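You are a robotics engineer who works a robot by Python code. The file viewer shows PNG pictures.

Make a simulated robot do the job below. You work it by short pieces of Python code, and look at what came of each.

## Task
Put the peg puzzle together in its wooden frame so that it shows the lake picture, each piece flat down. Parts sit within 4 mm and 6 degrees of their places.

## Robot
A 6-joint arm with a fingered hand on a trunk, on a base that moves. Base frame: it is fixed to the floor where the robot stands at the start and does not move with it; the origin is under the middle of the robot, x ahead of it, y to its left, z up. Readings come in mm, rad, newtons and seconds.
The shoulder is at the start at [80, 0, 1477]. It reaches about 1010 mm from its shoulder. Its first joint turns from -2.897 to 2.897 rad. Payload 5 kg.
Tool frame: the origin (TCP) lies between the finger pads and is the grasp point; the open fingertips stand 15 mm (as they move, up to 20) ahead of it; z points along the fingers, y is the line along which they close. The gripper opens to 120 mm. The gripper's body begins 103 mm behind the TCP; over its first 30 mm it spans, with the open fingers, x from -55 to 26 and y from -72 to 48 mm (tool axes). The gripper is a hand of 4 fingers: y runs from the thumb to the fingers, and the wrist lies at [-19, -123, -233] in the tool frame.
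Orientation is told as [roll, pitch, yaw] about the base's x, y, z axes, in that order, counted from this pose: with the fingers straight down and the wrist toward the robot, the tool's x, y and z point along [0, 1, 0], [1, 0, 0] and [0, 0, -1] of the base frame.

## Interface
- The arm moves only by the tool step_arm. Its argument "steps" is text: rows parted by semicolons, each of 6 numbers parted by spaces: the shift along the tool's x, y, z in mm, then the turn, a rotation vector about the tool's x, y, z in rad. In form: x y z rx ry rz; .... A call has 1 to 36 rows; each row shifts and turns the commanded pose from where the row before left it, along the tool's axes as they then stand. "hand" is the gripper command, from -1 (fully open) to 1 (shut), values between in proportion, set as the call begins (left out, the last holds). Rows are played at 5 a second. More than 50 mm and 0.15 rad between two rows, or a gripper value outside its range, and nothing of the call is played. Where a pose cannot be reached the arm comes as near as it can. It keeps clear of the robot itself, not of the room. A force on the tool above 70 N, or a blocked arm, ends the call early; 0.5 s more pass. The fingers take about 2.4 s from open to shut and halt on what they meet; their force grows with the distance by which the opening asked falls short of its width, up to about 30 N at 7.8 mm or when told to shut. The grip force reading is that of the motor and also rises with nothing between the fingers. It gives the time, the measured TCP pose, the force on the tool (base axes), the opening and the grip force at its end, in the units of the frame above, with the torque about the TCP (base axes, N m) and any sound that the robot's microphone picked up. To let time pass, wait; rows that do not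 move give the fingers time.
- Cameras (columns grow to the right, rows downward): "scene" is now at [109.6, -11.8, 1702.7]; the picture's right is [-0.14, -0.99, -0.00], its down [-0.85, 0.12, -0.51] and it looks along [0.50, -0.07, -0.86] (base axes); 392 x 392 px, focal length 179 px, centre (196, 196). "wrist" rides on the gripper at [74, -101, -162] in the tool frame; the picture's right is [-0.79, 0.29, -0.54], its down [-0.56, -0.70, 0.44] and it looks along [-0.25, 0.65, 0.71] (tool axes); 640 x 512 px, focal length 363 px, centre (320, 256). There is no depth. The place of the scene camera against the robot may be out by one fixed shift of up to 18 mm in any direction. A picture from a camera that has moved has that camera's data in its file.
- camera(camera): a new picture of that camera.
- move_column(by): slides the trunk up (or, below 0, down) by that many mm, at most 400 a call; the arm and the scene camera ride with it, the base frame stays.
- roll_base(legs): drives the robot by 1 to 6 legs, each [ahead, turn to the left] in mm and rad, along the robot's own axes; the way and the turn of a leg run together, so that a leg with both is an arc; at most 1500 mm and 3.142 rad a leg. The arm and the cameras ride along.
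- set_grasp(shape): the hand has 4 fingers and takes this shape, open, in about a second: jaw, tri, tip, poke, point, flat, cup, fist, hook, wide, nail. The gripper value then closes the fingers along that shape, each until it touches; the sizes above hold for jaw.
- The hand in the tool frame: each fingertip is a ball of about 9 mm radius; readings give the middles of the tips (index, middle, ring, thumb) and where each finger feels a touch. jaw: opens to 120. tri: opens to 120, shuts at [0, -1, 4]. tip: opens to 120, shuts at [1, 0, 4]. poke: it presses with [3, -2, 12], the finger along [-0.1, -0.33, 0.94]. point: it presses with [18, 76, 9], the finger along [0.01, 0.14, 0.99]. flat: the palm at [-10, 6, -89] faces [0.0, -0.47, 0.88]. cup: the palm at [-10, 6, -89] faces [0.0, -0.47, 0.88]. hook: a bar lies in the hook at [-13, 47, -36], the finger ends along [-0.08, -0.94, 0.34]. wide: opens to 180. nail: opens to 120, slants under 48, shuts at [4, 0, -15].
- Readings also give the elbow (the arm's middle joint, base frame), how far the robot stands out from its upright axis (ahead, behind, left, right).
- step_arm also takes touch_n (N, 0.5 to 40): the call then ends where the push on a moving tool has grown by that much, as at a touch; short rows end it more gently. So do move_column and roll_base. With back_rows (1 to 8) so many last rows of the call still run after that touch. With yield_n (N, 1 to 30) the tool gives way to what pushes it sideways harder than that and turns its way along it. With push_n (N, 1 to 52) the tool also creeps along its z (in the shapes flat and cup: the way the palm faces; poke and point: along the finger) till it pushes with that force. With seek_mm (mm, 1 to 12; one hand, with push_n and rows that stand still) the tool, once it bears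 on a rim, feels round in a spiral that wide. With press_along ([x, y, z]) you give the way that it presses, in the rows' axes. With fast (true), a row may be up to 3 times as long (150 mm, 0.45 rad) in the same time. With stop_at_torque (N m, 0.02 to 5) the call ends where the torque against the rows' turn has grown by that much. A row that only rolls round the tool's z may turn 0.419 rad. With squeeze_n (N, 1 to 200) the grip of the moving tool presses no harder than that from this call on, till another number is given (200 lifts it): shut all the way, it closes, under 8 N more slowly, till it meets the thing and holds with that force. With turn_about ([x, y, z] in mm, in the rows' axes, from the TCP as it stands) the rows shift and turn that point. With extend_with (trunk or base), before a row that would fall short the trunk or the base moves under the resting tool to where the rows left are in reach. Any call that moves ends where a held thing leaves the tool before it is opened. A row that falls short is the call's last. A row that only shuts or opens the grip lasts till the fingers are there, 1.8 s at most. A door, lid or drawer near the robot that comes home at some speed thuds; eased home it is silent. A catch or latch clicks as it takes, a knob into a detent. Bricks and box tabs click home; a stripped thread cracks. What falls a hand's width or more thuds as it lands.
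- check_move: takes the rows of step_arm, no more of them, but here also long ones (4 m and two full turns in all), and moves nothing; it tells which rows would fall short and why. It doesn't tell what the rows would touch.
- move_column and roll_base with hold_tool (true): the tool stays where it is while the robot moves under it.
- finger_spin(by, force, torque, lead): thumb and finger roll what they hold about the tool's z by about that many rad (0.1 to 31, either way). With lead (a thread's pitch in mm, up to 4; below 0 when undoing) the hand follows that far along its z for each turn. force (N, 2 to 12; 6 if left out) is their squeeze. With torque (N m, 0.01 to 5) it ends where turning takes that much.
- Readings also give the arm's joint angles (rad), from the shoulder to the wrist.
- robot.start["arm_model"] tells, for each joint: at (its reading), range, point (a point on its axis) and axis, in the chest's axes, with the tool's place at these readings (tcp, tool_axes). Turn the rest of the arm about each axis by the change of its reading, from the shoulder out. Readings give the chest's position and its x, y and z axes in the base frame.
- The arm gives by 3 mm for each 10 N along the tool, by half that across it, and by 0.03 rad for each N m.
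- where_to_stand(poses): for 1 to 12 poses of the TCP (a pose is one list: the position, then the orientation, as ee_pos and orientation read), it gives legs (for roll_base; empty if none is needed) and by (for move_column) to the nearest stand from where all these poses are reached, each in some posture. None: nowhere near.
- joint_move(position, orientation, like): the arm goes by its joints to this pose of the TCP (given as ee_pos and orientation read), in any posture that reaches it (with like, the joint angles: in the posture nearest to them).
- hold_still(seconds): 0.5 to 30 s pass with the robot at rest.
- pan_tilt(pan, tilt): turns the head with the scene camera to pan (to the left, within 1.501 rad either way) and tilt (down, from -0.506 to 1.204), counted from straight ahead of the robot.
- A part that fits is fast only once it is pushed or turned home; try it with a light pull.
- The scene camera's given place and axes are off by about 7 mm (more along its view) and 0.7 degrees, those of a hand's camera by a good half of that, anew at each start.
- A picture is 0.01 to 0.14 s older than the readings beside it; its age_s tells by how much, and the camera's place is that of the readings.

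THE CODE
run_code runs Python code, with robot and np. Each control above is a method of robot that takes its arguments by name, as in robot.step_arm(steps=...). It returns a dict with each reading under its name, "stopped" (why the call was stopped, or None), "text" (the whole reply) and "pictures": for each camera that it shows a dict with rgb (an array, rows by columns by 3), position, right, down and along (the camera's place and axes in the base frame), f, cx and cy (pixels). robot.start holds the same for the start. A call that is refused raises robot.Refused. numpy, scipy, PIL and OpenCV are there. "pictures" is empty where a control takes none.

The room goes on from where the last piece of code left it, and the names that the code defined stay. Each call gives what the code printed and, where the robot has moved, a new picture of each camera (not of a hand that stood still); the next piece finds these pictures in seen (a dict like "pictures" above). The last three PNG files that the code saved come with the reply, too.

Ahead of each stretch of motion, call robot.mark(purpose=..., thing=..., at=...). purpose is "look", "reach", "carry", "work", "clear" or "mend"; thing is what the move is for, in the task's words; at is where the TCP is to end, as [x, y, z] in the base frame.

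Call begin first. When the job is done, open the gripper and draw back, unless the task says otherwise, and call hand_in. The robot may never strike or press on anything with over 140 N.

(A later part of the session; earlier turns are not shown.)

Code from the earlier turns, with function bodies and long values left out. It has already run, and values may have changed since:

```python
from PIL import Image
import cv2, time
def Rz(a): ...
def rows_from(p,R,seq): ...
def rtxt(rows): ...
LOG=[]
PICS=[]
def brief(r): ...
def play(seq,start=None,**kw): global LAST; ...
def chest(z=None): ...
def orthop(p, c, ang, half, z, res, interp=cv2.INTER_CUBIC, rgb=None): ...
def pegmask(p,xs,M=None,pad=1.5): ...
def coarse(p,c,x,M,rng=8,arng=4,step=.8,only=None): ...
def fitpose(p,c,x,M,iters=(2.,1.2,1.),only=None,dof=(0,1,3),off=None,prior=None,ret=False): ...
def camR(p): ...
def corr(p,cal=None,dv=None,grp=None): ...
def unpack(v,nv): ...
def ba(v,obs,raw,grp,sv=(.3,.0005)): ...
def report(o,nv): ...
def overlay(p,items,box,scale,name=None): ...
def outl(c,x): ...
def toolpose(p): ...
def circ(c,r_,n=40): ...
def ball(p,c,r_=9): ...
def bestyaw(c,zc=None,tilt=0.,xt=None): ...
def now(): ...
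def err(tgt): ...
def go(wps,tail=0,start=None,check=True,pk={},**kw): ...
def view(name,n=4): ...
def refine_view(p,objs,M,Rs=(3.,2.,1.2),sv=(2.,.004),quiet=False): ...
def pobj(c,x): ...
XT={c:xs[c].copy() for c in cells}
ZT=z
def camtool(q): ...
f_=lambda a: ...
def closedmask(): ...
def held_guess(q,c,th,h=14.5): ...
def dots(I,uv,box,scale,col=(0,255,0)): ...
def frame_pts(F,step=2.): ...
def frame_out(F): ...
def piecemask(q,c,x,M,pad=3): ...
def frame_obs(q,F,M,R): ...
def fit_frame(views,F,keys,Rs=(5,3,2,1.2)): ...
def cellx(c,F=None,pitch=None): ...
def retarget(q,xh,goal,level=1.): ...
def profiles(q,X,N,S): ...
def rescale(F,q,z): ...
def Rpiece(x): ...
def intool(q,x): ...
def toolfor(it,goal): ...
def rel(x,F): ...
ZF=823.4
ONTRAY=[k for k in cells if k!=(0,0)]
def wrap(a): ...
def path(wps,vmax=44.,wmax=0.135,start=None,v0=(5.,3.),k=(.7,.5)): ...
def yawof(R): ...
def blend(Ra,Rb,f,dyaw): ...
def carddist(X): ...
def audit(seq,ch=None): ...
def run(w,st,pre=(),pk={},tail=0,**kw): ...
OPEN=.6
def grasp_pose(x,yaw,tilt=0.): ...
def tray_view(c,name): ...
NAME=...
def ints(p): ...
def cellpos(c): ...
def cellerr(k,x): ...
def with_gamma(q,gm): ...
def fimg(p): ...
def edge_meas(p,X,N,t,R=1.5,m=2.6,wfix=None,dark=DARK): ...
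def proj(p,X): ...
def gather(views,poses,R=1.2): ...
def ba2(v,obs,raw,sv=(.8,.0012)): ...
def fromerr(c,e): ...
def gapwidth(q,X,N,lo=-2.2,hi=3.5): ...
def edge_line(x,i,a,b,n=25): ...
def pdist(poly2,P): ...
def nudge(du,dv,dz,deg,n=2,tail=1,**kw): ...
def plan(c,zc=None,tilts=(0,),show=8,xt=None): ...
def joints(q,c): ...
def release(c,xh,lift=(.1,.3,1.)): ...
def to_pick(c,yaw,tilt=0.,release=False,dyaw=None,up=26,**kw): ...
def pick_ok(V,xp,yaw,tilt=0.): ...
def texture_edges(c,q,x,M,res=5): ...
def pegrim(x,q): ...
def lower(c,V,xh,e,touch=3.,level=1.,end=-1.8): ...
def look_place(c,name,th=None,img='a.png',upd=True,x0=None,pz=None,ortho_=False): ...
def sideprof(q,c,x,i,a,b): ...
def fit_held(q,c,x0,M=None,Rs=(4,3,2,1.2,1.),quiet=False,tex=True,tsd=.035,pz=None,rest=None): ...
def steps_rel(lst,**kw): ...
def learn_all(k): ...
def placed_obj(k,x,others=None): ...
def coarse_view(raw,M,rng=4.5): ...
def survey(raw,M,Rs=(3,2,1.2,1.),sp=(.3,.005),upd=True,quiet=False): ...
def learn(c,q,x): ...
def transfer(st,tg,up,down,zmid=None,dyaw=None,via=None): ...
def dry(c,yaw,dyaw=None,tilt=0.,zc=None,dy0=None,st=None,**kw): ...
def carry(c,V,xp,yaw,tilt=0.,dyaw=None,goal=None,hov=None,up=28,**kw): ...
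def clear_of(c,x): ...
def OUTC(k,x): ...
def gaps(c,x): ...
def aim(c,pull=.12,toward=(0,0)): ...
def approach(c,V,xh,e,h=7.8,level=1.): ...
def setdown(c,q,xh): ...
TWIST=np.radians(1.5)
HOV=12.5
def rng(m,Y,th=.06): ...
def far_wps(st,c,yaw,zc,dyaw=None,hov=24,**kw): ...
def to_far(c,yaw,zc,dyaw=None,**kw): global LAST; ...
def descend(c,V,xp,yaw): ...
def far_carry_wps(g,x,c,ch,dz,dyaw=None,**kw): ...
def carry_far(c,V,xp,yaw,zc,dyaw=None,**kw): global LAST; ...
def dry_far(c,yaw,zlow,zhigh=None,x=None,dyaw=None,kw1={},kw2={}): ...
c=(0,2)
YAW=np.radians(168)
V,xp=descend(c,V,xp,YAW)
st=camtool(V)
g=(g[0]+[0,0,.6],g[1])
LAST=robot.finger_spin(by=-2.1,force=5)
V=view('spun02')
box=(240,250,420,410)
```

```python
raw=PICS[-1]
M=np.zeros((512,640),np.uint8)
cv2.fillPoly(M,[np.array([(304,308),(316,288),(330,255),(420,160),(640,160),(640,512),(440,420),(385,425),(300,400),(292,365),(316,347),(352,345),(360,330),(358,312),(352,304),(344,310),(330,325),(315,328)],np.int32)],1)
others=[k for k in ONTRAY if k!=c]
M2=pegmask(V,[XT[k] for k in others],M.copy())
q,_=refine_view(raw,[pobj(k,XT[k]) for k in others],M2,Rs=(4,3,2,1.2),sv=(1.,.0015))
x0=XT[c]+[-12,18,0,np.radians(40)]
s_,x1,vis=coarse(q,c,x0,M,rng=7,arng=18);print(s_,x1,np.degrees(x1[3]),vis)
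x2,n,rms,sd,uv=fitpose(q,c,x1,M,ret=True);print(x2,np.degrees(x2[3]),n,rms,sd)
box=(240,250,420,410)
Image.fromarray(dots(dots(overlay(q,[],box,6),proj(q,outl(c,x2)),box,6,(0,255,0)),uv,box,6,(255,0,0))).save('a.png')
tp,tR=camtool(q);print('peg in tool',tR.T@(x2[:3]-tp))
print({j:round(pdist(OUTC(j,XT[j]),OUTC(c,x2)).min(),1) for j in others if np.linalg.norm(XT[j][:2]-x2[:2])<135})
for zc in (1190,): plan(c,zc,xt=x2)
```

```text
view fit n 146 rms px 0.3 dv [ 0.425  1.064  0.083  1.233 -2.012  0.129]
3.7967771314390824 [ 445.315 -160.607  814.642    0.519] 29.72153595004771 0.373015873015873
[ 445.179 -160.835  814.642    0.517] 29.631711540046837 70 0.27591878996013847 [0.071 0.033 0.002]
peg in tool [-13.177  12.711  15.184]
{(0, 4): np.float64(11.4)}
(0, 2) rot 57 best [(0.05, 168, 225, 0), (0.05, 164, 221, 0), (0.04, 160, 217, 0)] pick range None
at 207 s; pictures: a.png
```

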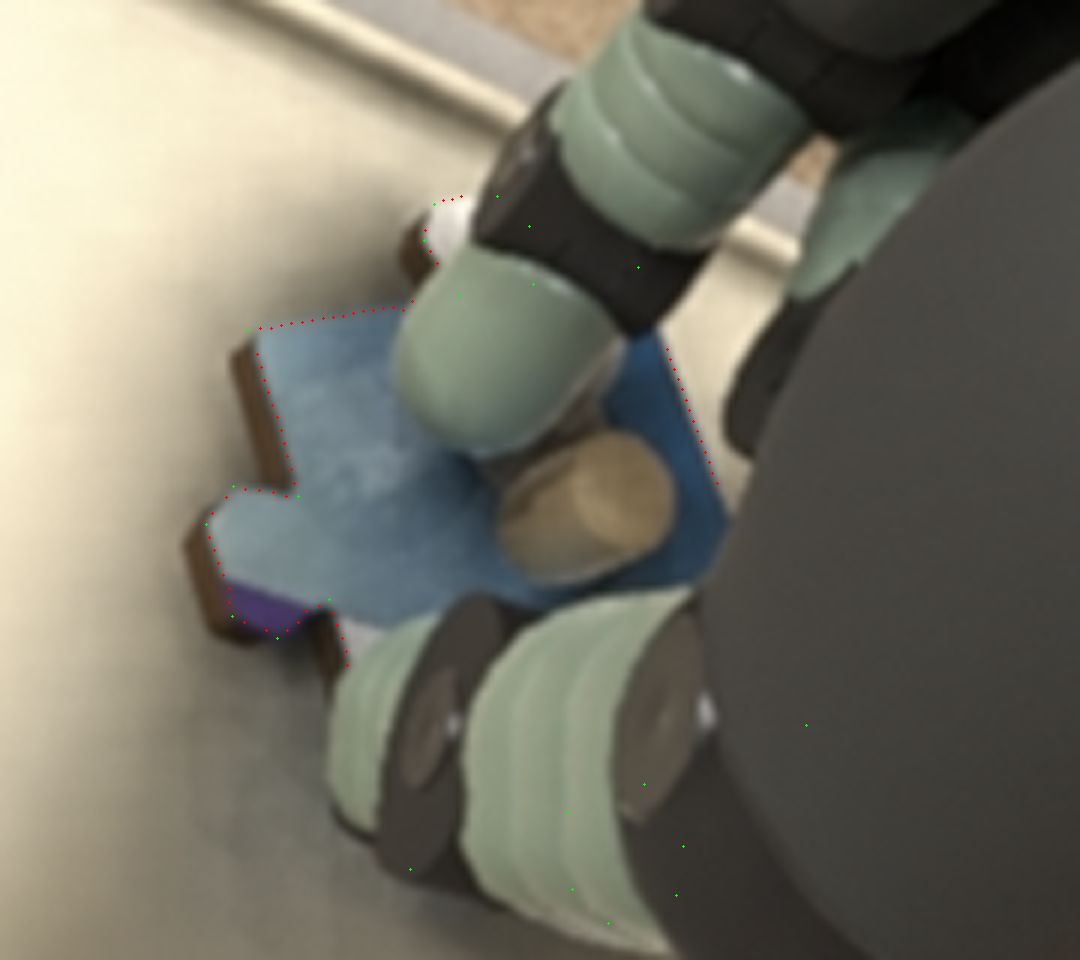

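```python
for L in LOG[-3:]: print(L['time'],L['opening'],L['grip_force'],L['fingertips'],L.get('touch'))
XT[c]=x2.copy();Vs=q
for y in (152,156,160,164):
    YAW=np.radians(y);tg=grasp_pose(XT[c],YAW);print(y,end=' ');audit([tg])
    for zh in (1240,1260,1275):
        w,s,t2=far_carry_wps(tg,XT[c],c,chest(),zh-chest()[0][2]);print('   ',zh,round(np.degrees(yawof(t2[1]))%360),end=' ');audit(path(w,start=s,wmax=.146),chest(zh))
```

```text
198.4 24.9 0.2 [[0.9, 20.9, 5.0], [-11.0, -4.8, -55.7], [-33.2, -7.4, -65.7], [-0.2, -21.9, 3.7]] None
201.4 24.9 0.1 [[0.9, 20.9, 5.0], [-11.0, -4.8, -55.7], [-33.2, -7.4, -65.7], [-0.2, -21.9, 3.7]] None
202.3 6.0 3.7 [[2.2, 14.0, 5.1], [-11.0, -4.8, -55.7], [-33.2, -7.4, -65.7], [-0.2, -14.1, 3.6]] [[0.9, 6.7, 6.0], None, None, [1.3, -4.8, 4.8]]
152 Traceback (most recent call last):
  File "code101", line 4, in <module>
    YAW=np.radians(y);tg=grasp_pose(XT[c],YAW);print(y,end=' ');audit([tg])
                                                                ~~~~~^^^^^^
  File "code49", line 29, in audit
    print('rows',len(seq),'margin %.2f'%marg(P,R,ch).min(),'q5 %.2f'%np.abs(q[:,4]).max(),'D %.0f'%D.max(),'elbow z %.0f'%el[:,2].min(),'card %.0f'%cd,'max dq %.2f'%np.abs(np.diff(q,axis=0)).max())
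                                                                                                                                                                     ~~~~~~~~~~~~~~~~~~~~~~~~~~~~~^^
ValueError: zero-size array to reduction operation maximum which has no identity
at 207 s; pictures: none, as the robot has not moved
```

```python
for y in (152,156,160,164):
    YAW=np.radians(y);tg=grasp_pose(XT[c],YAW);print(y,end=' ');audit([tg,tg])
    for zh in (1240,1260,1275):
        w,s,t2=far_carry_wps(tg,XT[c],c,chest(),zh-chest()[0][2]);print('   ',zh,round(np.degrees(yawof(t2[1]))%360),end=' ');audit(path(w,start=s,wmax=.146),chest(zh))
for y in (152,156,160):
    tg=grasp_pose(XT[c],np.radians(y));print(y,robot.check_move(steps=rtxt(rows_from(*camtool(Vs),[tg])))['text'])
```

```text
152 rows 2 margin 0.02 q5 1.10 D 743 elbow z 1067 card 242 max dq 0.00
    1240 209 rows 20 margin 0.05 q5 1.77 D 736 elbow z 936 card 27 max dq 0.22
    1260 209 rows 20 margin 0.05 q5 1.74 D 737 elbow z 949 card 26 max dq 0.22
    1275 209 rows 20 margin 0.05 q5 1.71 D 737 elbow z 959 card 26 max dq 0.21
156 rows 2 margin 0.03 q5 1.10 D 741 elbow z 1060 card 246 max dq 0.00
    1240 213 rows 20 margin 0.06 q5 1.79 D 734 elbow z 939 card 27 max dq 0.21
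    1260 213 rows 20 margin 0.06 q5 1.75 D 734 elbow z 952 card 26 max dq 0.21
    1275 213 rows 20 margin 0.06 q5 1.73 D 734 elbow z 962 card 26 max dq 0.21
160 rows 2 margin 0.04 q5 1.09 D 739 elbow z 1055 card 250 max dq 0.00
    1240 217 rows 20 margin 0.07 q5 1.81 D 733 elbow z 943 card 28 max dq 0.21
    1260 217 rows 20 margin 0.07 q5 1.77 D 733 elbow z 956 card 27 max dq 0.20
    1275 217 rows 20 margin 0.05 q5 1.74 D 736 elbow z 966 card 27 max dq 0.20
164 rows 2 margin 0.04 q5 1.09 D 738 elbow z 1052 card 254 max dq 0.00
    1240 221 rows 20 margin 0.05 q5 1.83 D 736 elbow z 947 card 31 max dq 0.20
    1260 221 rows 20 margin 0.03 q5 1.79 D 741 elbow z 960 card 30 max dq 0.20
    1275 221 rows 20 margin 0.01 q5 1.76 D 744 elbow z 970 card 29 max dq 0.20
152 every row is in reach
fingertips at the last pose, as now bent (base frame): [[426.0, -156.0, 823.0], [454.0, -151.0, 881.0], [467.0, -134.0, 891.0], [461.0, -166.0, 825.0]]
156 every row is in reach
fingertips at the last pose, as now bent (base frame): [[426.0, -157.0, 823.0], [453.0, -150.0, 881.0], [465.0, -133.0, 891.0], [462.0, -165.0, 825.0]]
160 every row is in reach
fingertips at the last pose, as now bent (base frame): [[426.0, -158.0, 823.0], [452.0, -150.0, 881.0], [463.0, -132.0, 891.0], [462.0, -164.0, 825.0]]
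at 207 s; pictures: scene, wrist
```

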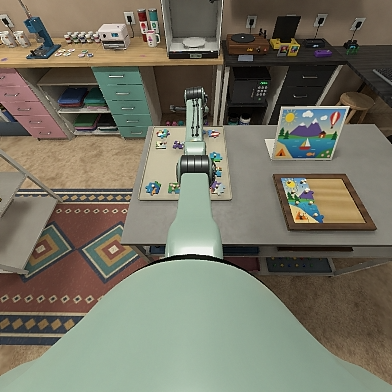

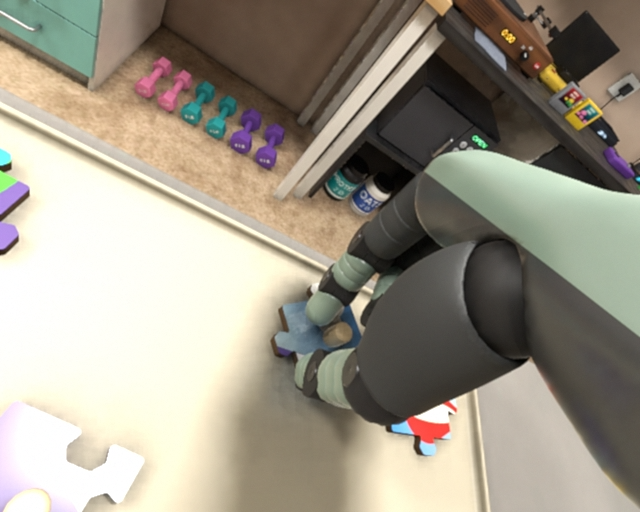

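```python
YAW=np.radians(157);tg=grasp_pose(XT[c],YAW)
for via in [(700,30),(730,20),(720,-10),(750,30)]:
    w,s,t2=far_carry_wps(tg,XT[c],c,chest(),1270-chest()[0][2],via=via);print(via,end=' ');audit(path(w,start=s,wmax=.146),chest(1270))
st=camtool(Vs);Rm=blend(st[1],tg[1],.5,wrap(yawof(tg[1])-yawof(st[1])))
mid=(XT[c][:3]-Rm@[-8,2,15.6],Rm)
robot.mark(purpose="mend",thing=NAME[c],at=ints(tg[0]))
run([mid,(tg[0]+[0,0,.8],tg[1])],st,pre=[(st[0]+[0,0,.3],st[1])],hand=OPEN)
V,xp=tray_view(c,'pick02b');print(pick_ok(V,xp,YAW),np.degrees(xp[3]),LAST['fingertips'])
```

```text
(700, 30) rows 21 margin 0.06 q5 1.76 D 734 elbow z 945 card 47 max dq 0.22
(730, 20) rows 21 margin 0.06 q5 1.79 D 733 elbow z 930 card 71 max dq 0.23
(720, -10) rows 21 margin 0.06 q5 1.79 D 733 elbow z 927 card 72 max dq 0.24
(750, 30) rows 21 margin 0.06 q5 1.80 D 733 elbow z 925 card 79 max dq 0.24
rows 8 margin 0.03 q5 1.15 D 740 elbow z 1029 card 247 max dq 0.06
t 209.6 pos [444.2, -159.8, 828.6] ori [0.0, -0.002, 2.744] F [-0.1, -0.3, -0.3] open 25.5 grip 0.1 stopped None q [-0.016, 1.14, 0.0, 0.559, -0.265, -1.1, 0.424] chestz 1191.6
err [-0.451  0.073 -1.07  -0.439  2.475  4.344] lean [0.0005, 0.0116]
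view fit n 94 rms px 0.25 dv [-0.079  0.188 -1.316 -0.219  0.387  0.688]
piece vs map [-0.028  0.013] peg in tool [ 0.545 -0.506 14.854]
grasp correction [-0.446  0.553 -0.555]
True 29.756975176312242 [[1.7, 20.9, 4.3], [-12.2, -5.5, -55.4], [-32.3, -7.6, -64.3], [-0.1, -22.1, 2.9]]
at 210 s; pictures: scene, wrist
```

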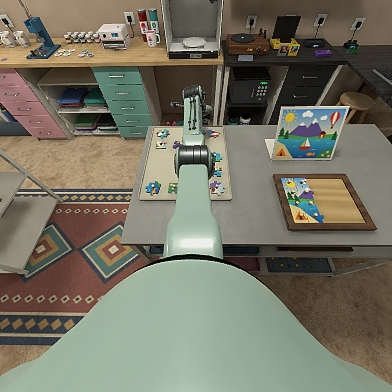

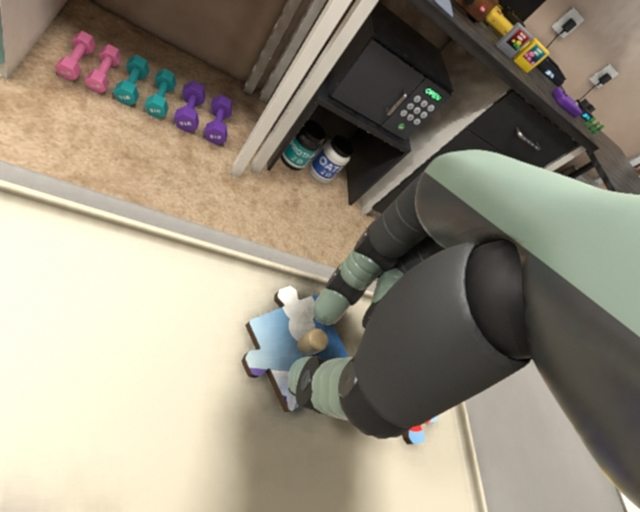

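```python
carry_far(c,V,xp,YAW,1270,via=(730,20))
V,xh=look_place(c,'hov02');e=aim(c)
```

```text
texture points 42 93
t 211.3 pos [443.6, -159.6, 834.8] ori [0.0, -0.002, 2.744] F [0.1, 0.2, 0.4] open 10.9 grip 9.9 stopped None q [-0.014, 1.15, 0.0, 0.552, -0.264, -1.103, 0.422] chestz 1191.6
t 212.8 pos [444.4, -159.3, 912.0] ori [-0.001, 0.001, 2.737] F [0.1, 0.7, -1.2] open 10.8 grip 10.1 stopped None q [-0.016, 1.152, 0.0, 0.552, -0.269, -1.11, 0.433] chestz 1269.8
rows 21 margin 0.07 q5 1.79 D 732 elbow z 930 card 71 max dq 0.23
t 218.2 pos [813.1, 307.1, 853.4] ori [0.0, 0.004, -2.555] F [0.4, 0.1, 0.0] open 11.0 grip 10.4 stopped None q [0.956, 1.016, 0.0, 0.686, 0.639, -1.67, -1.501] chestz 1268.8
err [-1.858  0.335  2.035  1.601 -4.256 -0.425] lean [0.0004, 0.012]
dv [ 1.52  -0.027 -1.246  0.794 -2.536 -1.756] frame {0: (28, -0.19), 4: (77, 0.02), 5: (59, 0.28)}
   (0, 0) n 374 rms 0.22 off [-0.793 -0.151  0.04 ] moved [ 0.025 -0.054]
   (0, 1) n 168 rms 0.24 off [ 0.09  -0.074  0.246] moved [ 0.052 -0.125]
   (1, 0) n 335 rms 0.21 off [-0.637 -0.318  0.698] moved [0.077 0.017]
   (2, 0) n 265 rms 0.30 off [-0.178 -0.844 -0.554] moved [0.028 0.034]
   (1, 1) n 187 rms 0.21 off [ 0.588 -0.233 -0.409] moved [-0.097  0.111]
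   (2, 1) n 198 rms 0.27 off [ 0.075 -0.521  0.425] moved [0.141 0.038]
held n 209 69 rms px 0.21 tilt [ 1.399 -2.604] sd [0.123 0.024 0.182] [0.071 0.184 0.192]
HELD off [-1.275  1.967 15.972 -6.177] in tool [ 2.525  0.302 13.709]
aim [0.069 0.037 0.    0.031] {'wall': 0.7, (0, 1): 0.37, (1, 1): 0.94}
at 218 s; pictures: scene, wrist, a.png
```

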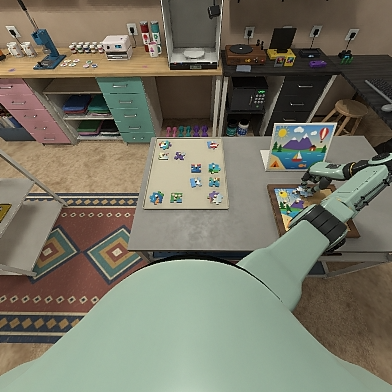

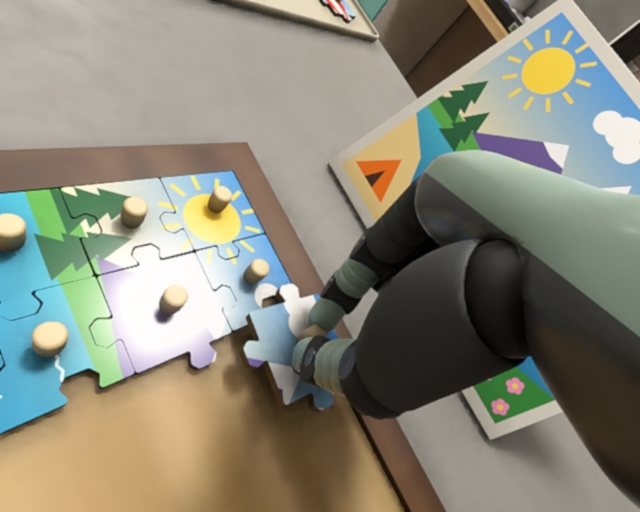

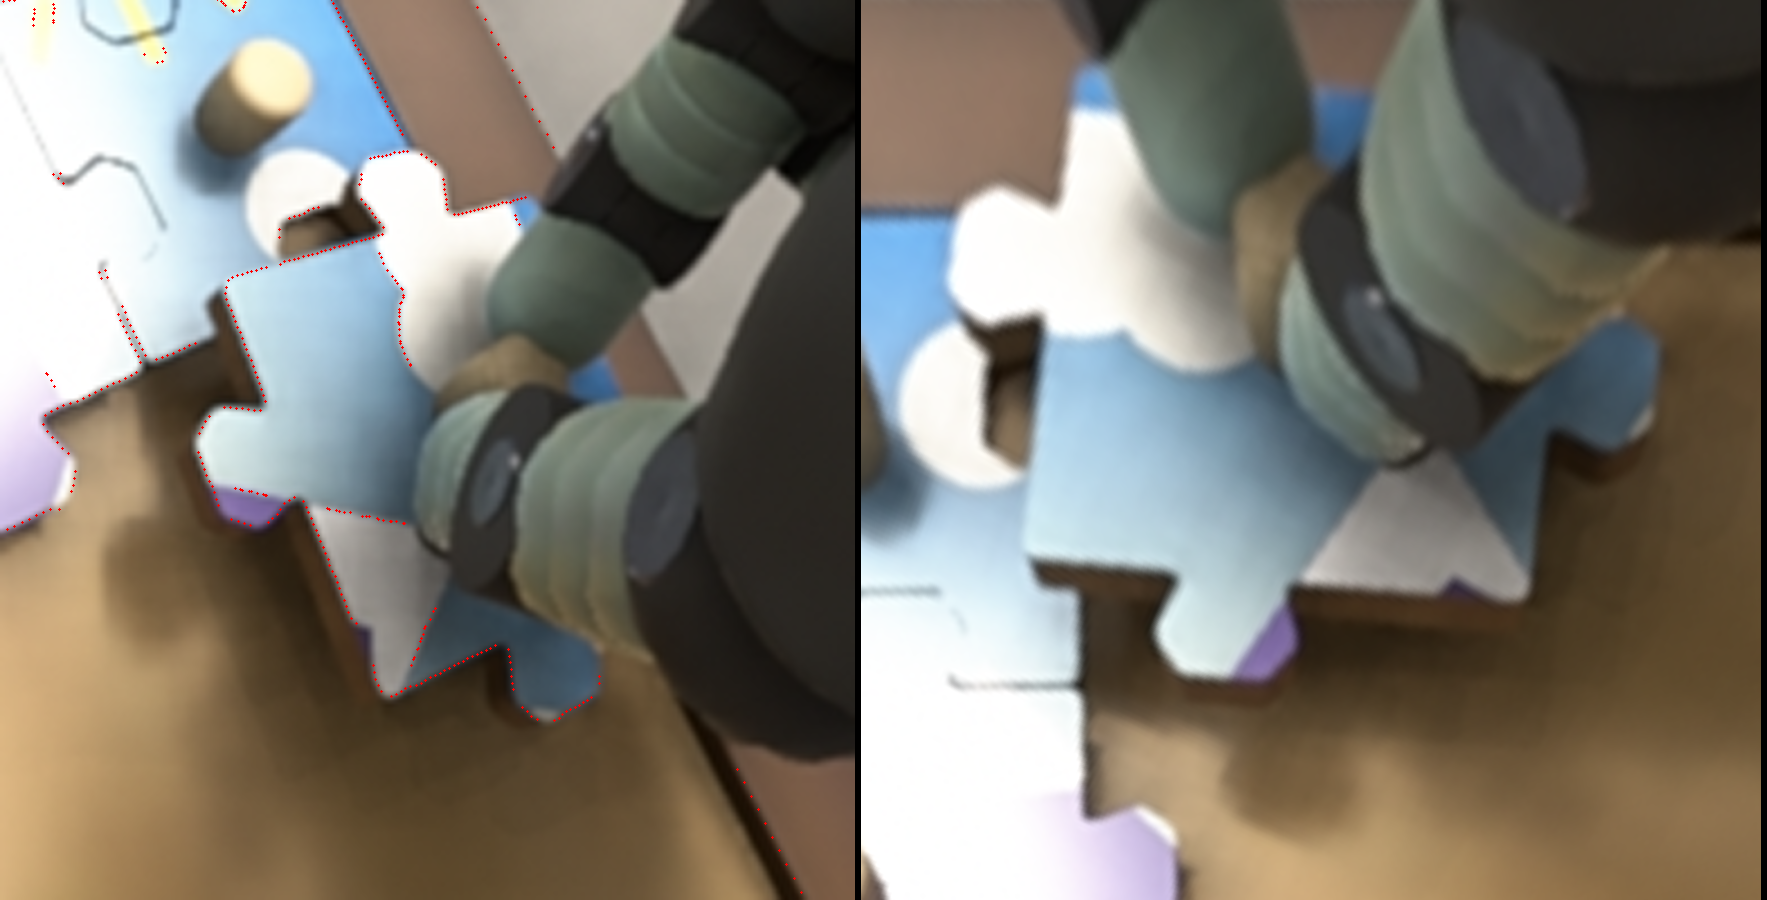

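```python
st=camtool(V)
for lv in (1,0):
    seq=[retarget(V,xh,fromerr(c,[e[0],e[1],h,e[3]]),lv) for h in (7.8,-1.8)];audit(seq)
    print(robot.check_move(steps=rtxt(rows_from(*st,seq)))['text'][:200])
seq=[retarget(V,xh,fromerr(c,[e[0],e[1],h,e[3]]),1) for h in (7.8,-1.8)];audit(seq,chest(1250))
```

```text
rows 2 margin -0.01 q5 1.63 D 748 elbow z 1119 card 85 max dq 0.07
every row is in reach
fingertips at the last pose, as now bent (base frame): [[807.0, 298.0, 832.0], [813.0, 321.0, 904.0], [802.0, 340.0, 912.0], [826.0, 315.0, 832.0]]
rows 2 margin -0.01 q5 1.64 D 748 elbow z 1120 card 82 max dq 0.06
every row is in reach
fingertips at the last pose, as now bent (base frame): [[807.0, 298.0, 831.0], [809.0, 319.0, 904.0], [798.0, 337.0, 912.0], [825.0, 314.0, 832.0]]
rows 2 margin 0.01 q5 1.69 D 744 elbow z 1095 card 85 max dq 0.04
at 218 s; pictures: scene, wrist
```

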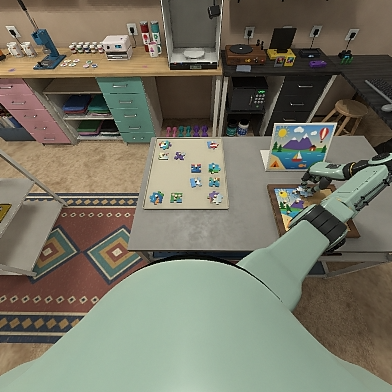

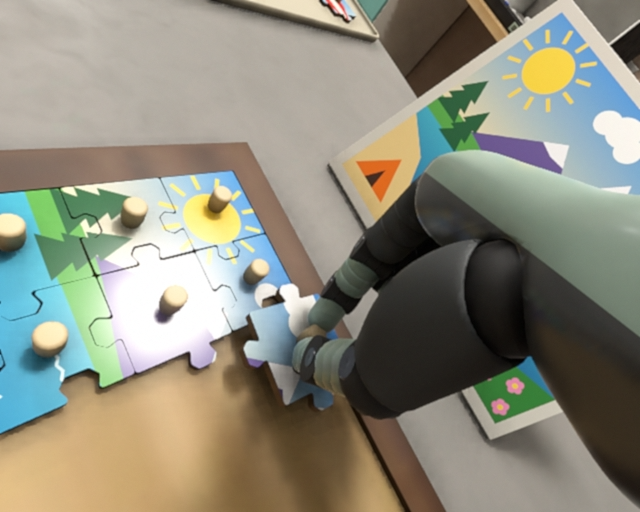

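```python
audit(seq,chest(1224))
LAST=robot.move_column(by=-45,hold_tool=True);brief(LAST)
V,xh=look_place(c,'hov02b',th=xh[3],img=None);e=aim(c)
approach(c,V,xh,e); V,xh=look_place(c,'low02'); e=aim(c)
```

```text
rows 2 margin 0.04 q5 1.75 D 738 elbow z 1068 card 85 max dq 0.03
t 219.4 pos [813.3, 307.3, 853.8] ori [0.0, 0.003, -2.554] F [0.6, 0.4, 0.3] open 8.9 grip 9.9 stopped None q [0.956, 1.033, 0.0, 0.784, 0.648, -1.763, -1.433] chestz 1225.0
dv [ 1.382  0.059 -1.233  0.884 -2.176 -1.895] frame {0: (27, -0.17), 4: (77, 0.03), 5: (60, 0.28)}
   (0, 0) n 373 rms 0.22 off [-0.788 -0.176  0.044] moved [0.025 0.004]
   (0, 1) n 182 rms 0.22 off [ 0.073 -0.103  0.293] moved [ 0.029 -0.018]
   (1, 0) n 335 rms 0.21 off [-0.624 -0.357  0.752] moved [0.039 0.012]
   (2, 0) n 264 rms 0.30 off [-0.176 -0.881 -0.574] moved [0.037 0.001]
   (1, 1) n 198 rms 0.24 off [ 0.598 -0.25  -0.423] moved [0.017 0.01 ]
   (2, 1) n 198 rms 0.29 off [ 0.09  -0.565  0.418] moved [0.045 0.014]
held n 209 71 rms px 0.20 tilt [ 2.41  -3.022] sd [0.131 0.024 0.194] [0.075 0.184 0.199]
HELD off [-0.038  1.767 15.86  -5.162] in tool [ 1.738 -0.245 14.157]
aim [0.008 0.109 0.    0.189] {'wall': 0.56, (0, 1): 0.39, (1, 1): 0.96}
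t 221.0 pos [815.6, 307.1, 844.5] ori [0.014, -0.066, -2.459] F [-0.9, 0.6, -0.9] open 8.9 grip 10.2 stopped None q [0.977, 1.114, 0.0, 0.559, 0.71, -1.731, -1.595] chestz 1225.4
dv [ 0.16  -0.731 -0.173 -0.632 -1.899 -2.299] frame {0: (24, -0.1), 4: (70, -0.05), 5: (65, 0.15)}
   (0, 0) n 360 rms 0.25 off [-0.803 -0.178  0.06 ] moved [ 0.001 -0.015]
   (0, 1) n 184 rms 0.23 off [ 0.076 -0.112  0.354] moved [0.009 0.002]
   (1, 0) n 336 rms 0.23 off [-0.605 -0.386  0.79 ] moved [0.029 0.018]
   (2, 0) n 284 rms 0.28 off [-0.163 -0.866 -0.588] moved [-0.015  0.013]
   (1, 1) n 226 rms 0.26 off [ 0.67  -0.331 -0.265] moved [0.084 0.068]
   (2, 1) n 164 rms 0.35 off [ 0.057 -0.57   0.346] moved [ 0.003 -0.033]
held n 195 71 rms px 0.22 tilt [-0.491  0.075] sd [0.161 0.043 0.218] [0.093 0.193 0.218]
HELD off [-0.899  0.537  6.582  0.411] in tool [ 1.688 -0.193 14.249]
aim [0.032 0.123 0.    0.188] {'wall': 0.54, (0, 1): 0.38, (1, 1): 0.99}
at 221 s; pictures: scene, wrist, a.png
```

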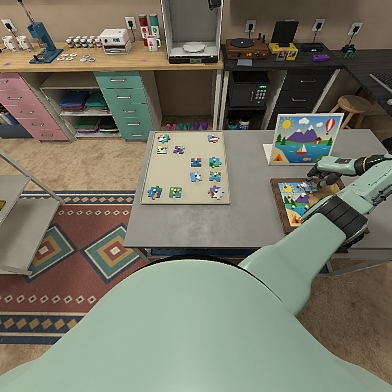

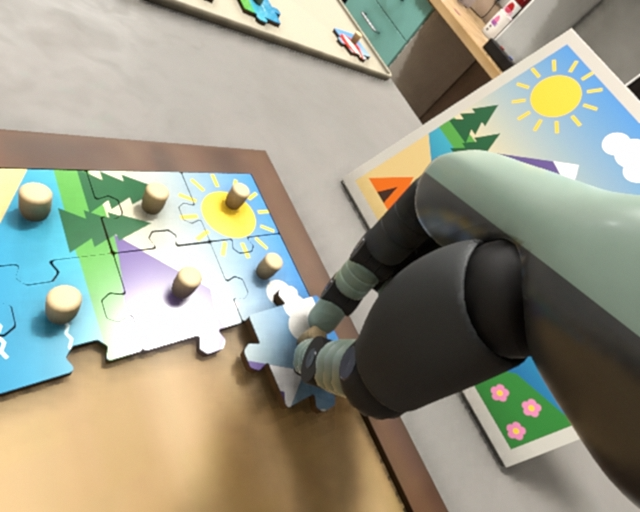

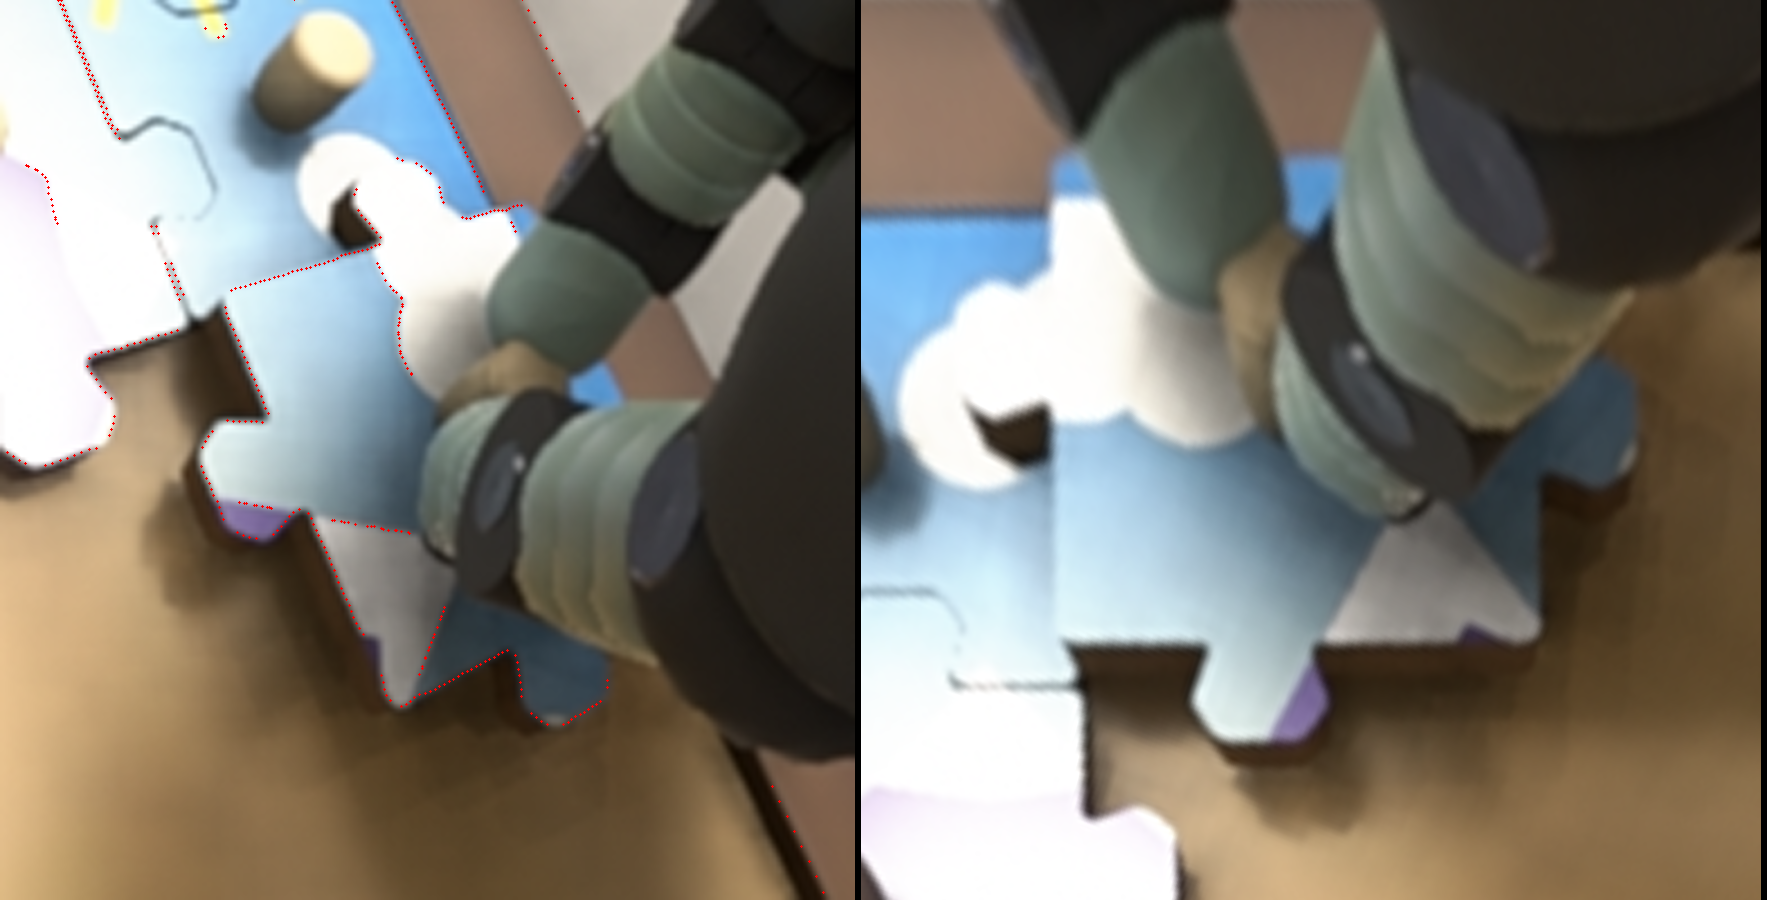

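```python
e[1]=0.0;lower(c,V,xh,e,level=0); V,xh=look_place(c,'down02')
```

```text
t 222.8 pos [816.0, 308.7, 837.7] ori [0.012, -0.067, -2.458] F [-0.6, 0.6, 1.9] open 9.2 grip 10.2 stopped None q [0.979, 1.124, 0.0, 0.517, 0.707, -1.707, -1.618] chestz 1225.4
of 7 rows
dv [-0.356 -0.029  1.31   0.695 -1.648 -1.85 ] frame {0: (23, -0.04), 4: (72, -0.13), 5: (65, 0.11)}
   (0, 0) n 361 rms 0.24 off [-0.764 -0.229  0.037] moved [0.052 0.036]
   (0, 1) n 210 rms 0.23 off [ 0.321 -0.012  0.385] moved [-0.09   0.248]
   (1, 0) n 338 rms 0.26 off [-0.611 -0.401  0.807] moved [ 0.015 -0.007]
   (2, 0) n 286 rms 0.28 off [-0.171 -0.859 -0.597] moved [-0.006 -0.008]
   (1, 1) n 258 rms 0.25 off [ 0.585 -0.381 -0.26 ] moved [ 0.047 -0.087]
   (2, 1) n 164 rms 0.34 off [ 0.    -0.564  0.293] moved [-0.008 -0.056]
held n 155 67 rms px 0.19 tilt [0.627 0.282] sd [0.209 0.059 0.272] [0.157 0.275 0.256]
HELD off [ 1.28   0.244 -0.295  0.371] in tool [ 1.382 -0.447 14.18 ]
at 223 s; pictures: scene, wrist, a.png
```

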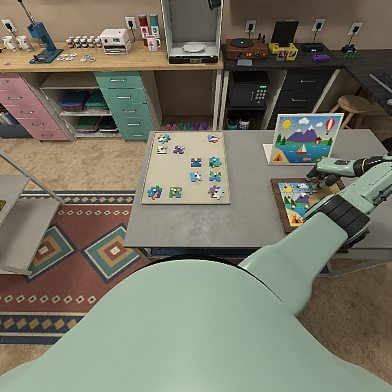

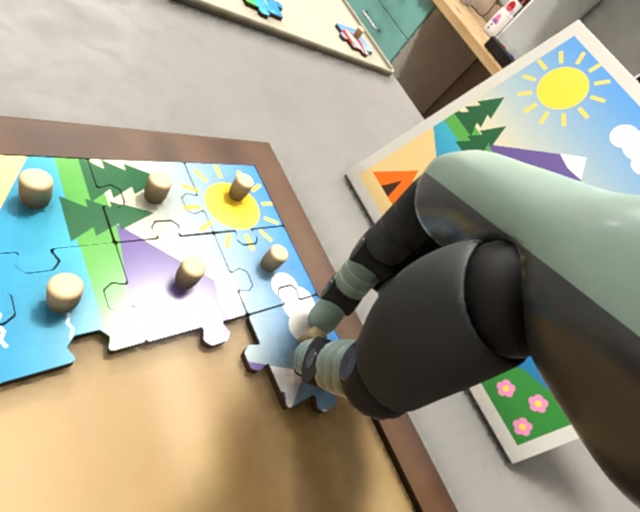

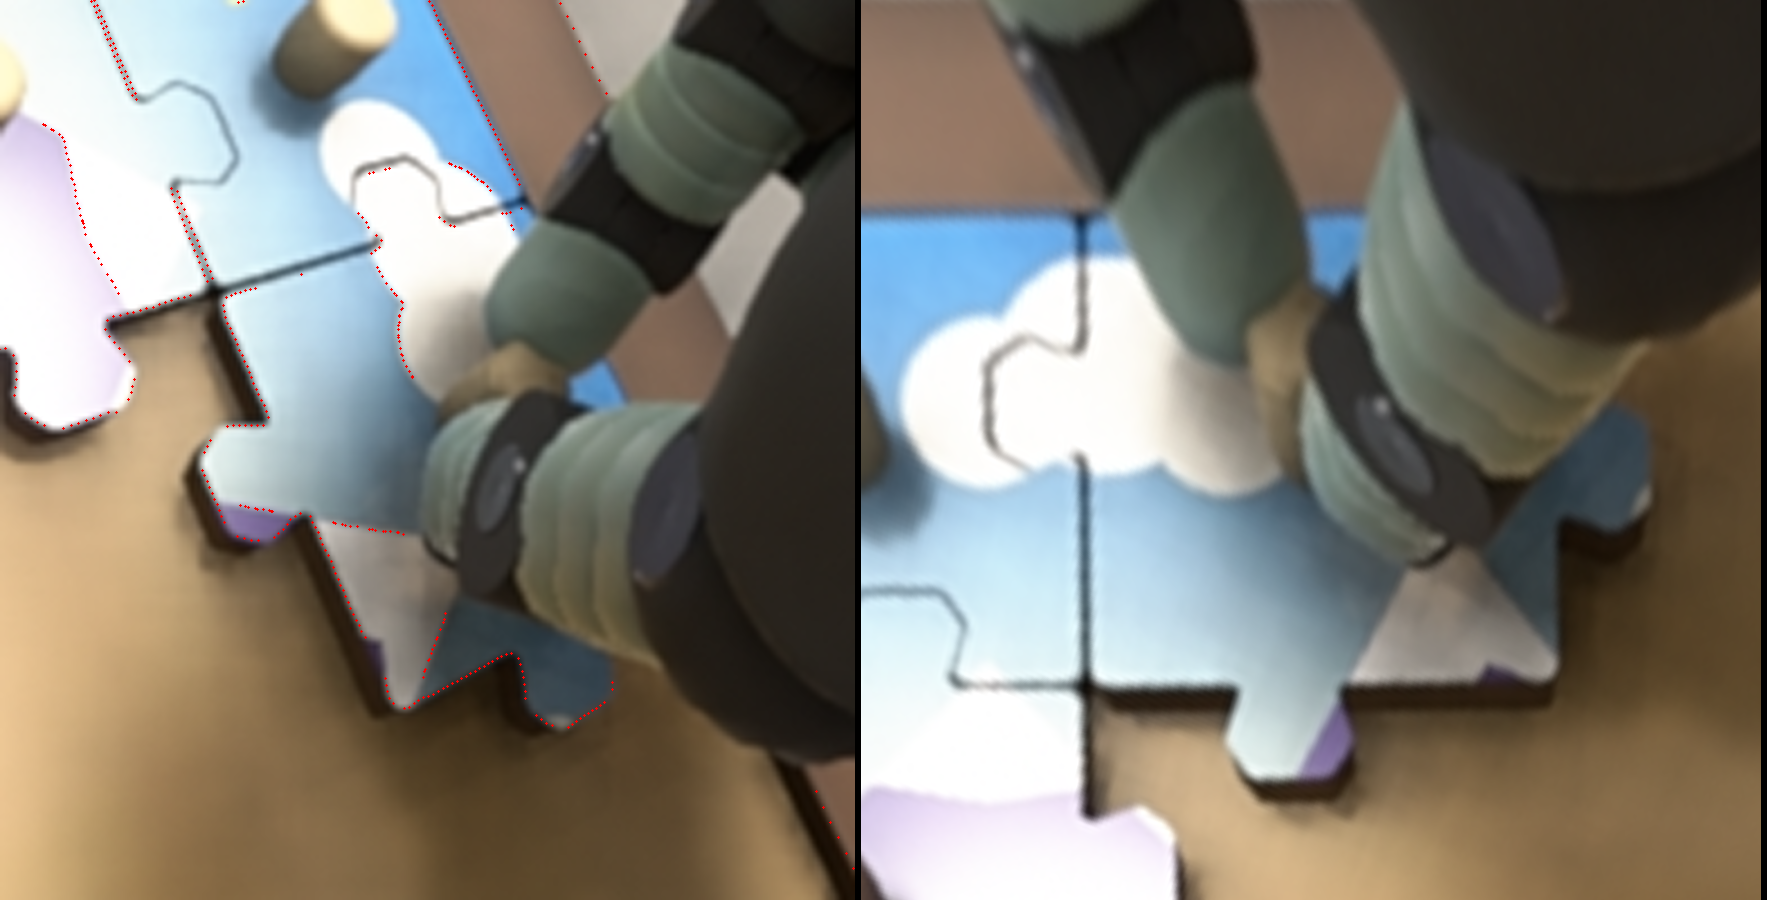

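```python
robot.mark(purpose="work",thing=NAME[c],at=ints(now()[0]+[0,-1,0]))
steps_rel([(-.6,0,.3,0),(-1.2,-.1,.3,0),(-1.2,-.1,.3,0)])
V,xh=look_place(c,'down02b')
st=now();st=(st[0]+[0,0,50],st[1])
for y in (118,122): dry((1,2),np.radians(y),zc=1275,st=st)
```

```text
t 223.5 pos [816.0, 308.7, 837.6] ori [0.012, -0.067, -2.458] F [-0.3, 0.3, 2.0] open 9.2 grip 10.3 stopped None q [0.979, 1.124, 0.0, 0.517, 0.707, -1.707, -1.618] chestz 1225.4
dv [-0.519 -0.124  1.244  0.429 -1.013 -1.961] frame {0: (23, -0.08), 4: (72, -0.06), 5: (65, 0.11)}
   (0, 0) n 361 rms 0.25 off [-0.804 -0.208  0.025] moved [-0.022 -0.039]
   (0, 1) n 210 rms 0.23 off [0.416 0.037 0.378] moved [-0.046  0.097]
   (1, 0) n 338 rms 0.23 off [-0.612 -0.433  0.787] moved [ 0.032 -0.003]
   (2, 0) n 285 rms 0.27 off [-0.176 -0.891 -0.602] moved [ 0.031 -0.006]
   (1, 1) n 259 rms 0.25 off [ 0.6   -0.419 -0.27 ] moved [0.039 0.014]
   (2, 1) n 166 rms 0.32 off [-0.003 -0.609  0.292] moved [ 0.045 -0.005]
held n 146 67 rms px 0.19 tilt [0.523 0.237] sd [0.215 0.063 0.279] [0.168 0.29  0.26 ]
HELD off [ 1.305  0.128 -0.163  0.427] in tool [ 1.385 -0.453 14.063]
rows 24 margin 0.03 q5 1.82 D 740 elbow z 925 card 107 max dq 0.31
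rows 23 margin 0.07 q5 1.84 D 729 elbow z 907 card 113 max dq 0.28
place yaw -143.59768409606917
rows 24 margin 0.03 q5 1.83 D 740 elbow z 926 card 106 max dq 0.31
rows 23 margin 0.08 q5 1.86 D 721 elbow z 908 card 110 max dq 0.26
place yaw -139.59768409606917
at 224 s; pictures: scene, wrist, a.png
```

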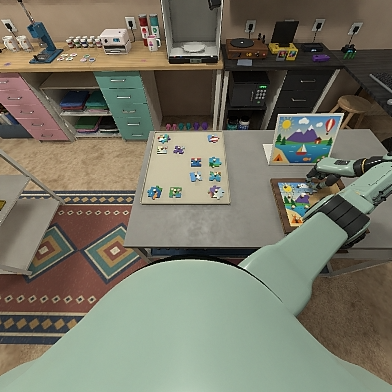

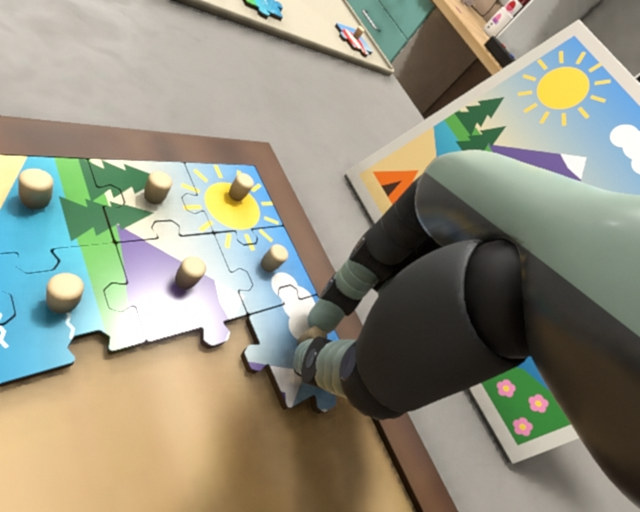

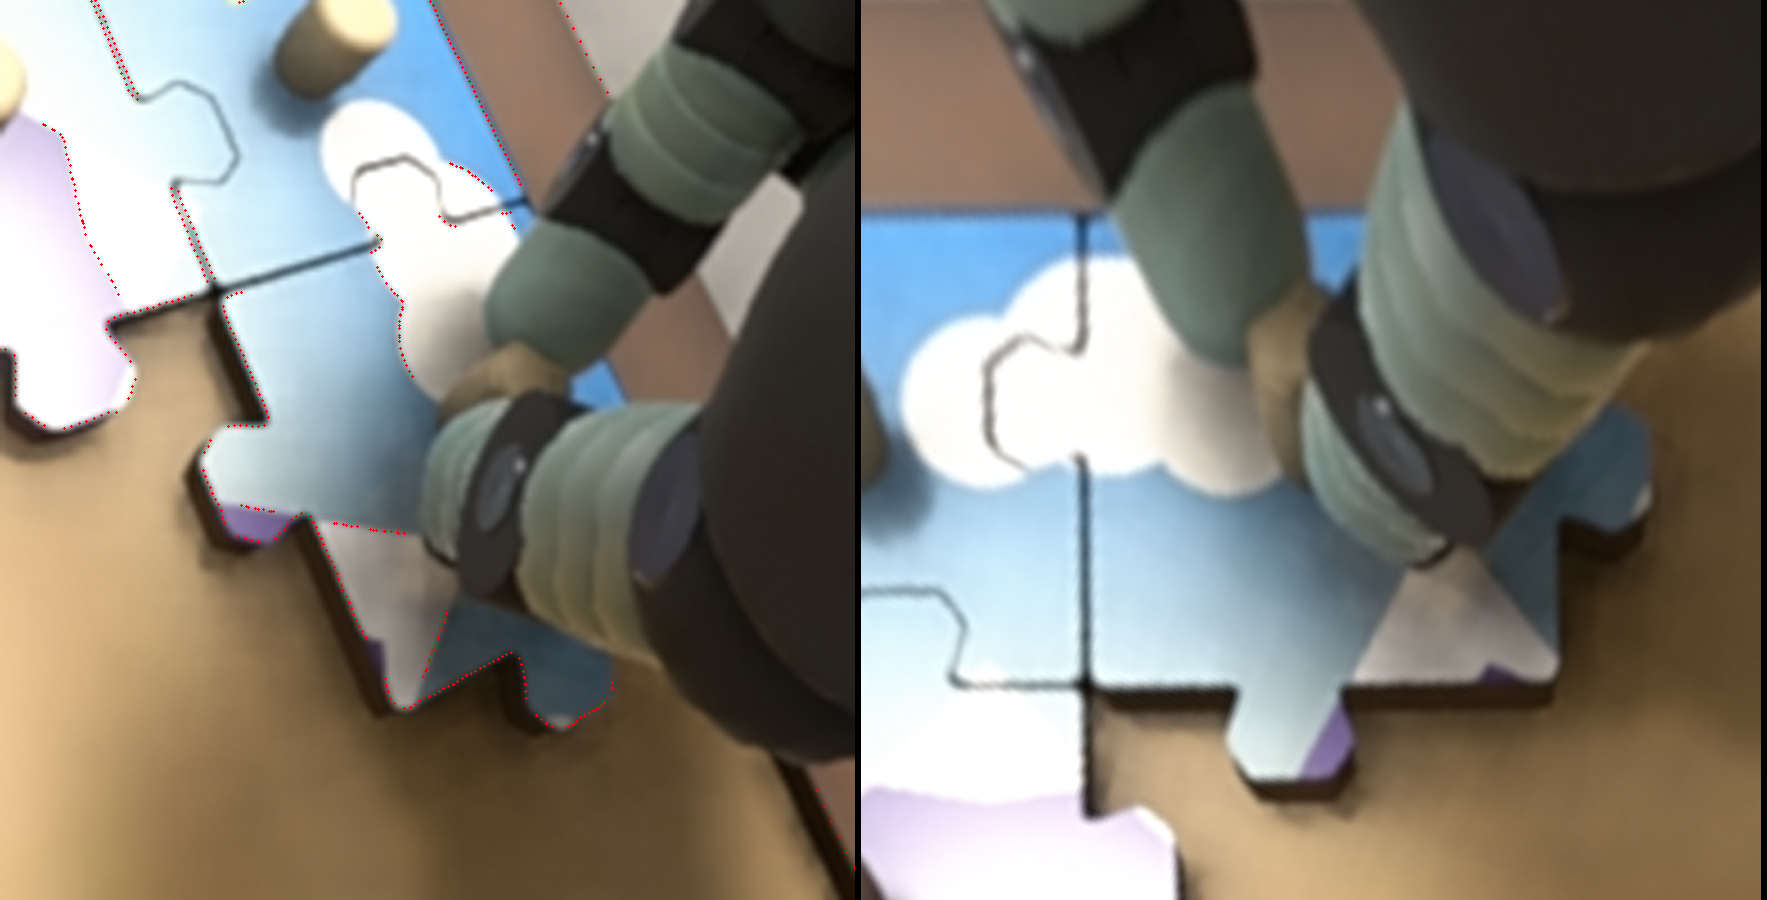

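```python
setdown(c,V,xh)
robot.mark(purpose="clear",thing=NAME[c],at=ints(now()[0]+[0,0,50]))
st=now();play([(st[0]+[0,0,h],st[1]) for h in(.05,.1,.4,1.5)],start=st,hand=OPEN)
LAST=robot.move_column(by=50);brief(LAST)
c=(1,2);YAW=np.radians(120)
V,xp=to_pick(c,YAW,up=0,zmid=885)
print(pick_ok(V,xp,YAW))
```

```text
set (0, 2) [ 1.305  0.128 -0.163  0.427]
t 226.3 pos [817.2, 306.5, 838.8] ori [0.012, -0.067, -2.46] F [-0.4, -0.3, 0.6] open 25.3 grip 0.0 stopped None q [0.979, 1.105, 0.0, 0.56, 0.709, -1.724, -1.6] chestz 1225.4
t 227.6 pos [817.3, 306.6, 887.2] ori [0.012, -0.067, -2.46] F [-0.3, -0.9, 0.3] open 25.3 grip 0.1 stopped None q [0.977, 1.1, 0.0, 0.578, 0.71, -1.735, -1.592] chestz 1272.1
rows 22 margin 0.08 q5 1.82 D 730 elbow z 910 card 89 max dq 0.25
t 233.2 pos [538.8, -266.0, 827.1] ori [0.0, -0.009, 2.092] F [-0.1, -0.6, 5.8] open 23.7 grip 0.1 stopped None q [-0.269, 0.951, 0.0, 0.7, -0.639, -1.466, 1.292] chestz 1271.5
err [-3.297  2.865 -0.353  7.205  5.598 -1.629] lean [0.0014, 0.0115]
view fit n 650 rms px 0.32 dv [ 0.287  0.924  1.341 -0.163 -1.87  -0.916]
piece vs map [ 0.17  -0.123] peg in tool [ 0.202 -5.716 12.506]
grasp correction [ 2.843 -3.579  1.751]
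True
at 233 s; pictures: scene, wrist
```

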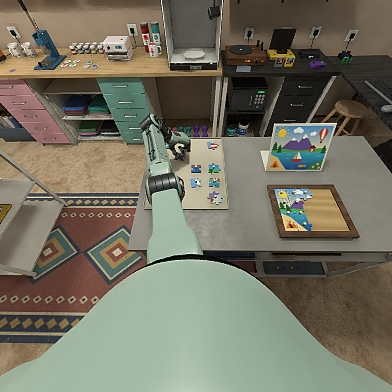

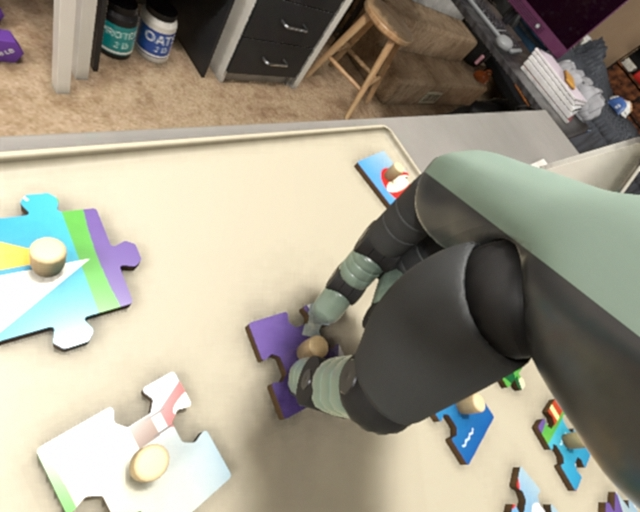

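```python
def carry(c,V,xp,yaw,tilt=0.,dyaw=None,goal=None,hov=None,up=28,dz=0.,**kw):
    learn(c,V,xp);st=camtool(V);g=grasp_pose(xp,yaw,tilt)
    it=(g[1].T@(xp[:3]-g[0])-[0,0,.7],g[1].T@Rz(xp[3]+TWIST))
    gx=(cellx(c) if goal is None else np.array(goal));gx[2]=ZF+(hov or HOV);tg=toolfor(it,gx)
    robot.mark(purpose="carry",thing=NAME[c],at=ints(tg[0]-[0,0,HOV]))
    g2=(g[0]+[0,0,dz],g[1]);pre=[g2]*4
    if dz>0: pre=[(np.r_[st[0][:2]*.7+g2[0][:2]*.3,g2[0][2]],g[1])]+[g2]*4
    run(transfer(g,tg,up,18,dyaw=dyaw,**kw),st,pre=pre,pk=dict(wmax=.146),hand=1,squeeze_n=10)
    if c in ONTRAY: ONTRAY.remove(c)
    return it
carry(c,V,xp,YAW,dz=1.0)
V,xh=look_place(c,'hov12');e=aim(c)
```

```text
texture points 0 52
rows 28 margin 0.05 q5 1.85 D 727 elbow z 905 card 112 max dq 0.27
t 240.4 pos [870.5, 302.6, 850.5] ori [0.0, 0.008, -2.485] F [0.3, 0.5, 0.0] open 6.4 grip 4.6 stopped None q [1.018, 0.904, 0.0, 0.901, 0.649, -1.833, -1.545] chestz 1271.8
err [ 3.988 -0.412  1.105  4.456 -8.318 -8.04 ] lean [0.0005, 0.0119]
dv [-0.668 -0.687  0.651  0.882  2.176 -1.222] frame {0: (28, -0.1), 2: (17, -0.22), 3: (6, -0.02), 4: (68, 0.01), 5: (87, -0.03)}
   (0, 0) n 359 rms 0.29 off [-0.714 -0.108  0.059] moved [-0.096  0.094]
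   (0, 1) n 154 rms 0.34 off [0.503 0.111 0.408] moved [-0.071  0.09 ]
   (1, 0) n 333 rms 0.24 off [-0.517 -0.46   0.783] moved [0.031 0.094]
   (2, 0) n 401 rms 0.22 off [-0.112 -0.847 -0.617] moved [-0.041  0.066]
   (3, 0) n 203 rms 0.26 off [-0.953 -1.211 -0.147] moved [ 0.114 -0.73 ]
   (1, 1) n 189 rms 0.23 off [ 0.631 -0.452 -0.332] moved [0.034 0.03 ]
   (2, 1) n 199 rms 0.26 off [ 0.061 -0.474  0.387] moved [-0.133  0.069]
   (3, 1) n 218 rms 0.30 off [-0.129 -0.61   0.759] moved [ 0.229 -0.472]
held n 158 8 rms px 0.23 tilt [1.315 0.949] sd [0.26  0.064 0.445] [0.199 0.491 0.384]
HELD off [-1.757 -6.428 14.214 -9.151] in tool [ 3.148 -2.916 12.793]
aim [ 1.435 -0.722  0.    -0.247] {(0, 1): 1.97, (1, 1): 0.16, (2, 1): 1.95, (0, 2): 0.14}
at 240 s; pictures: scene, wrist, a.png
```

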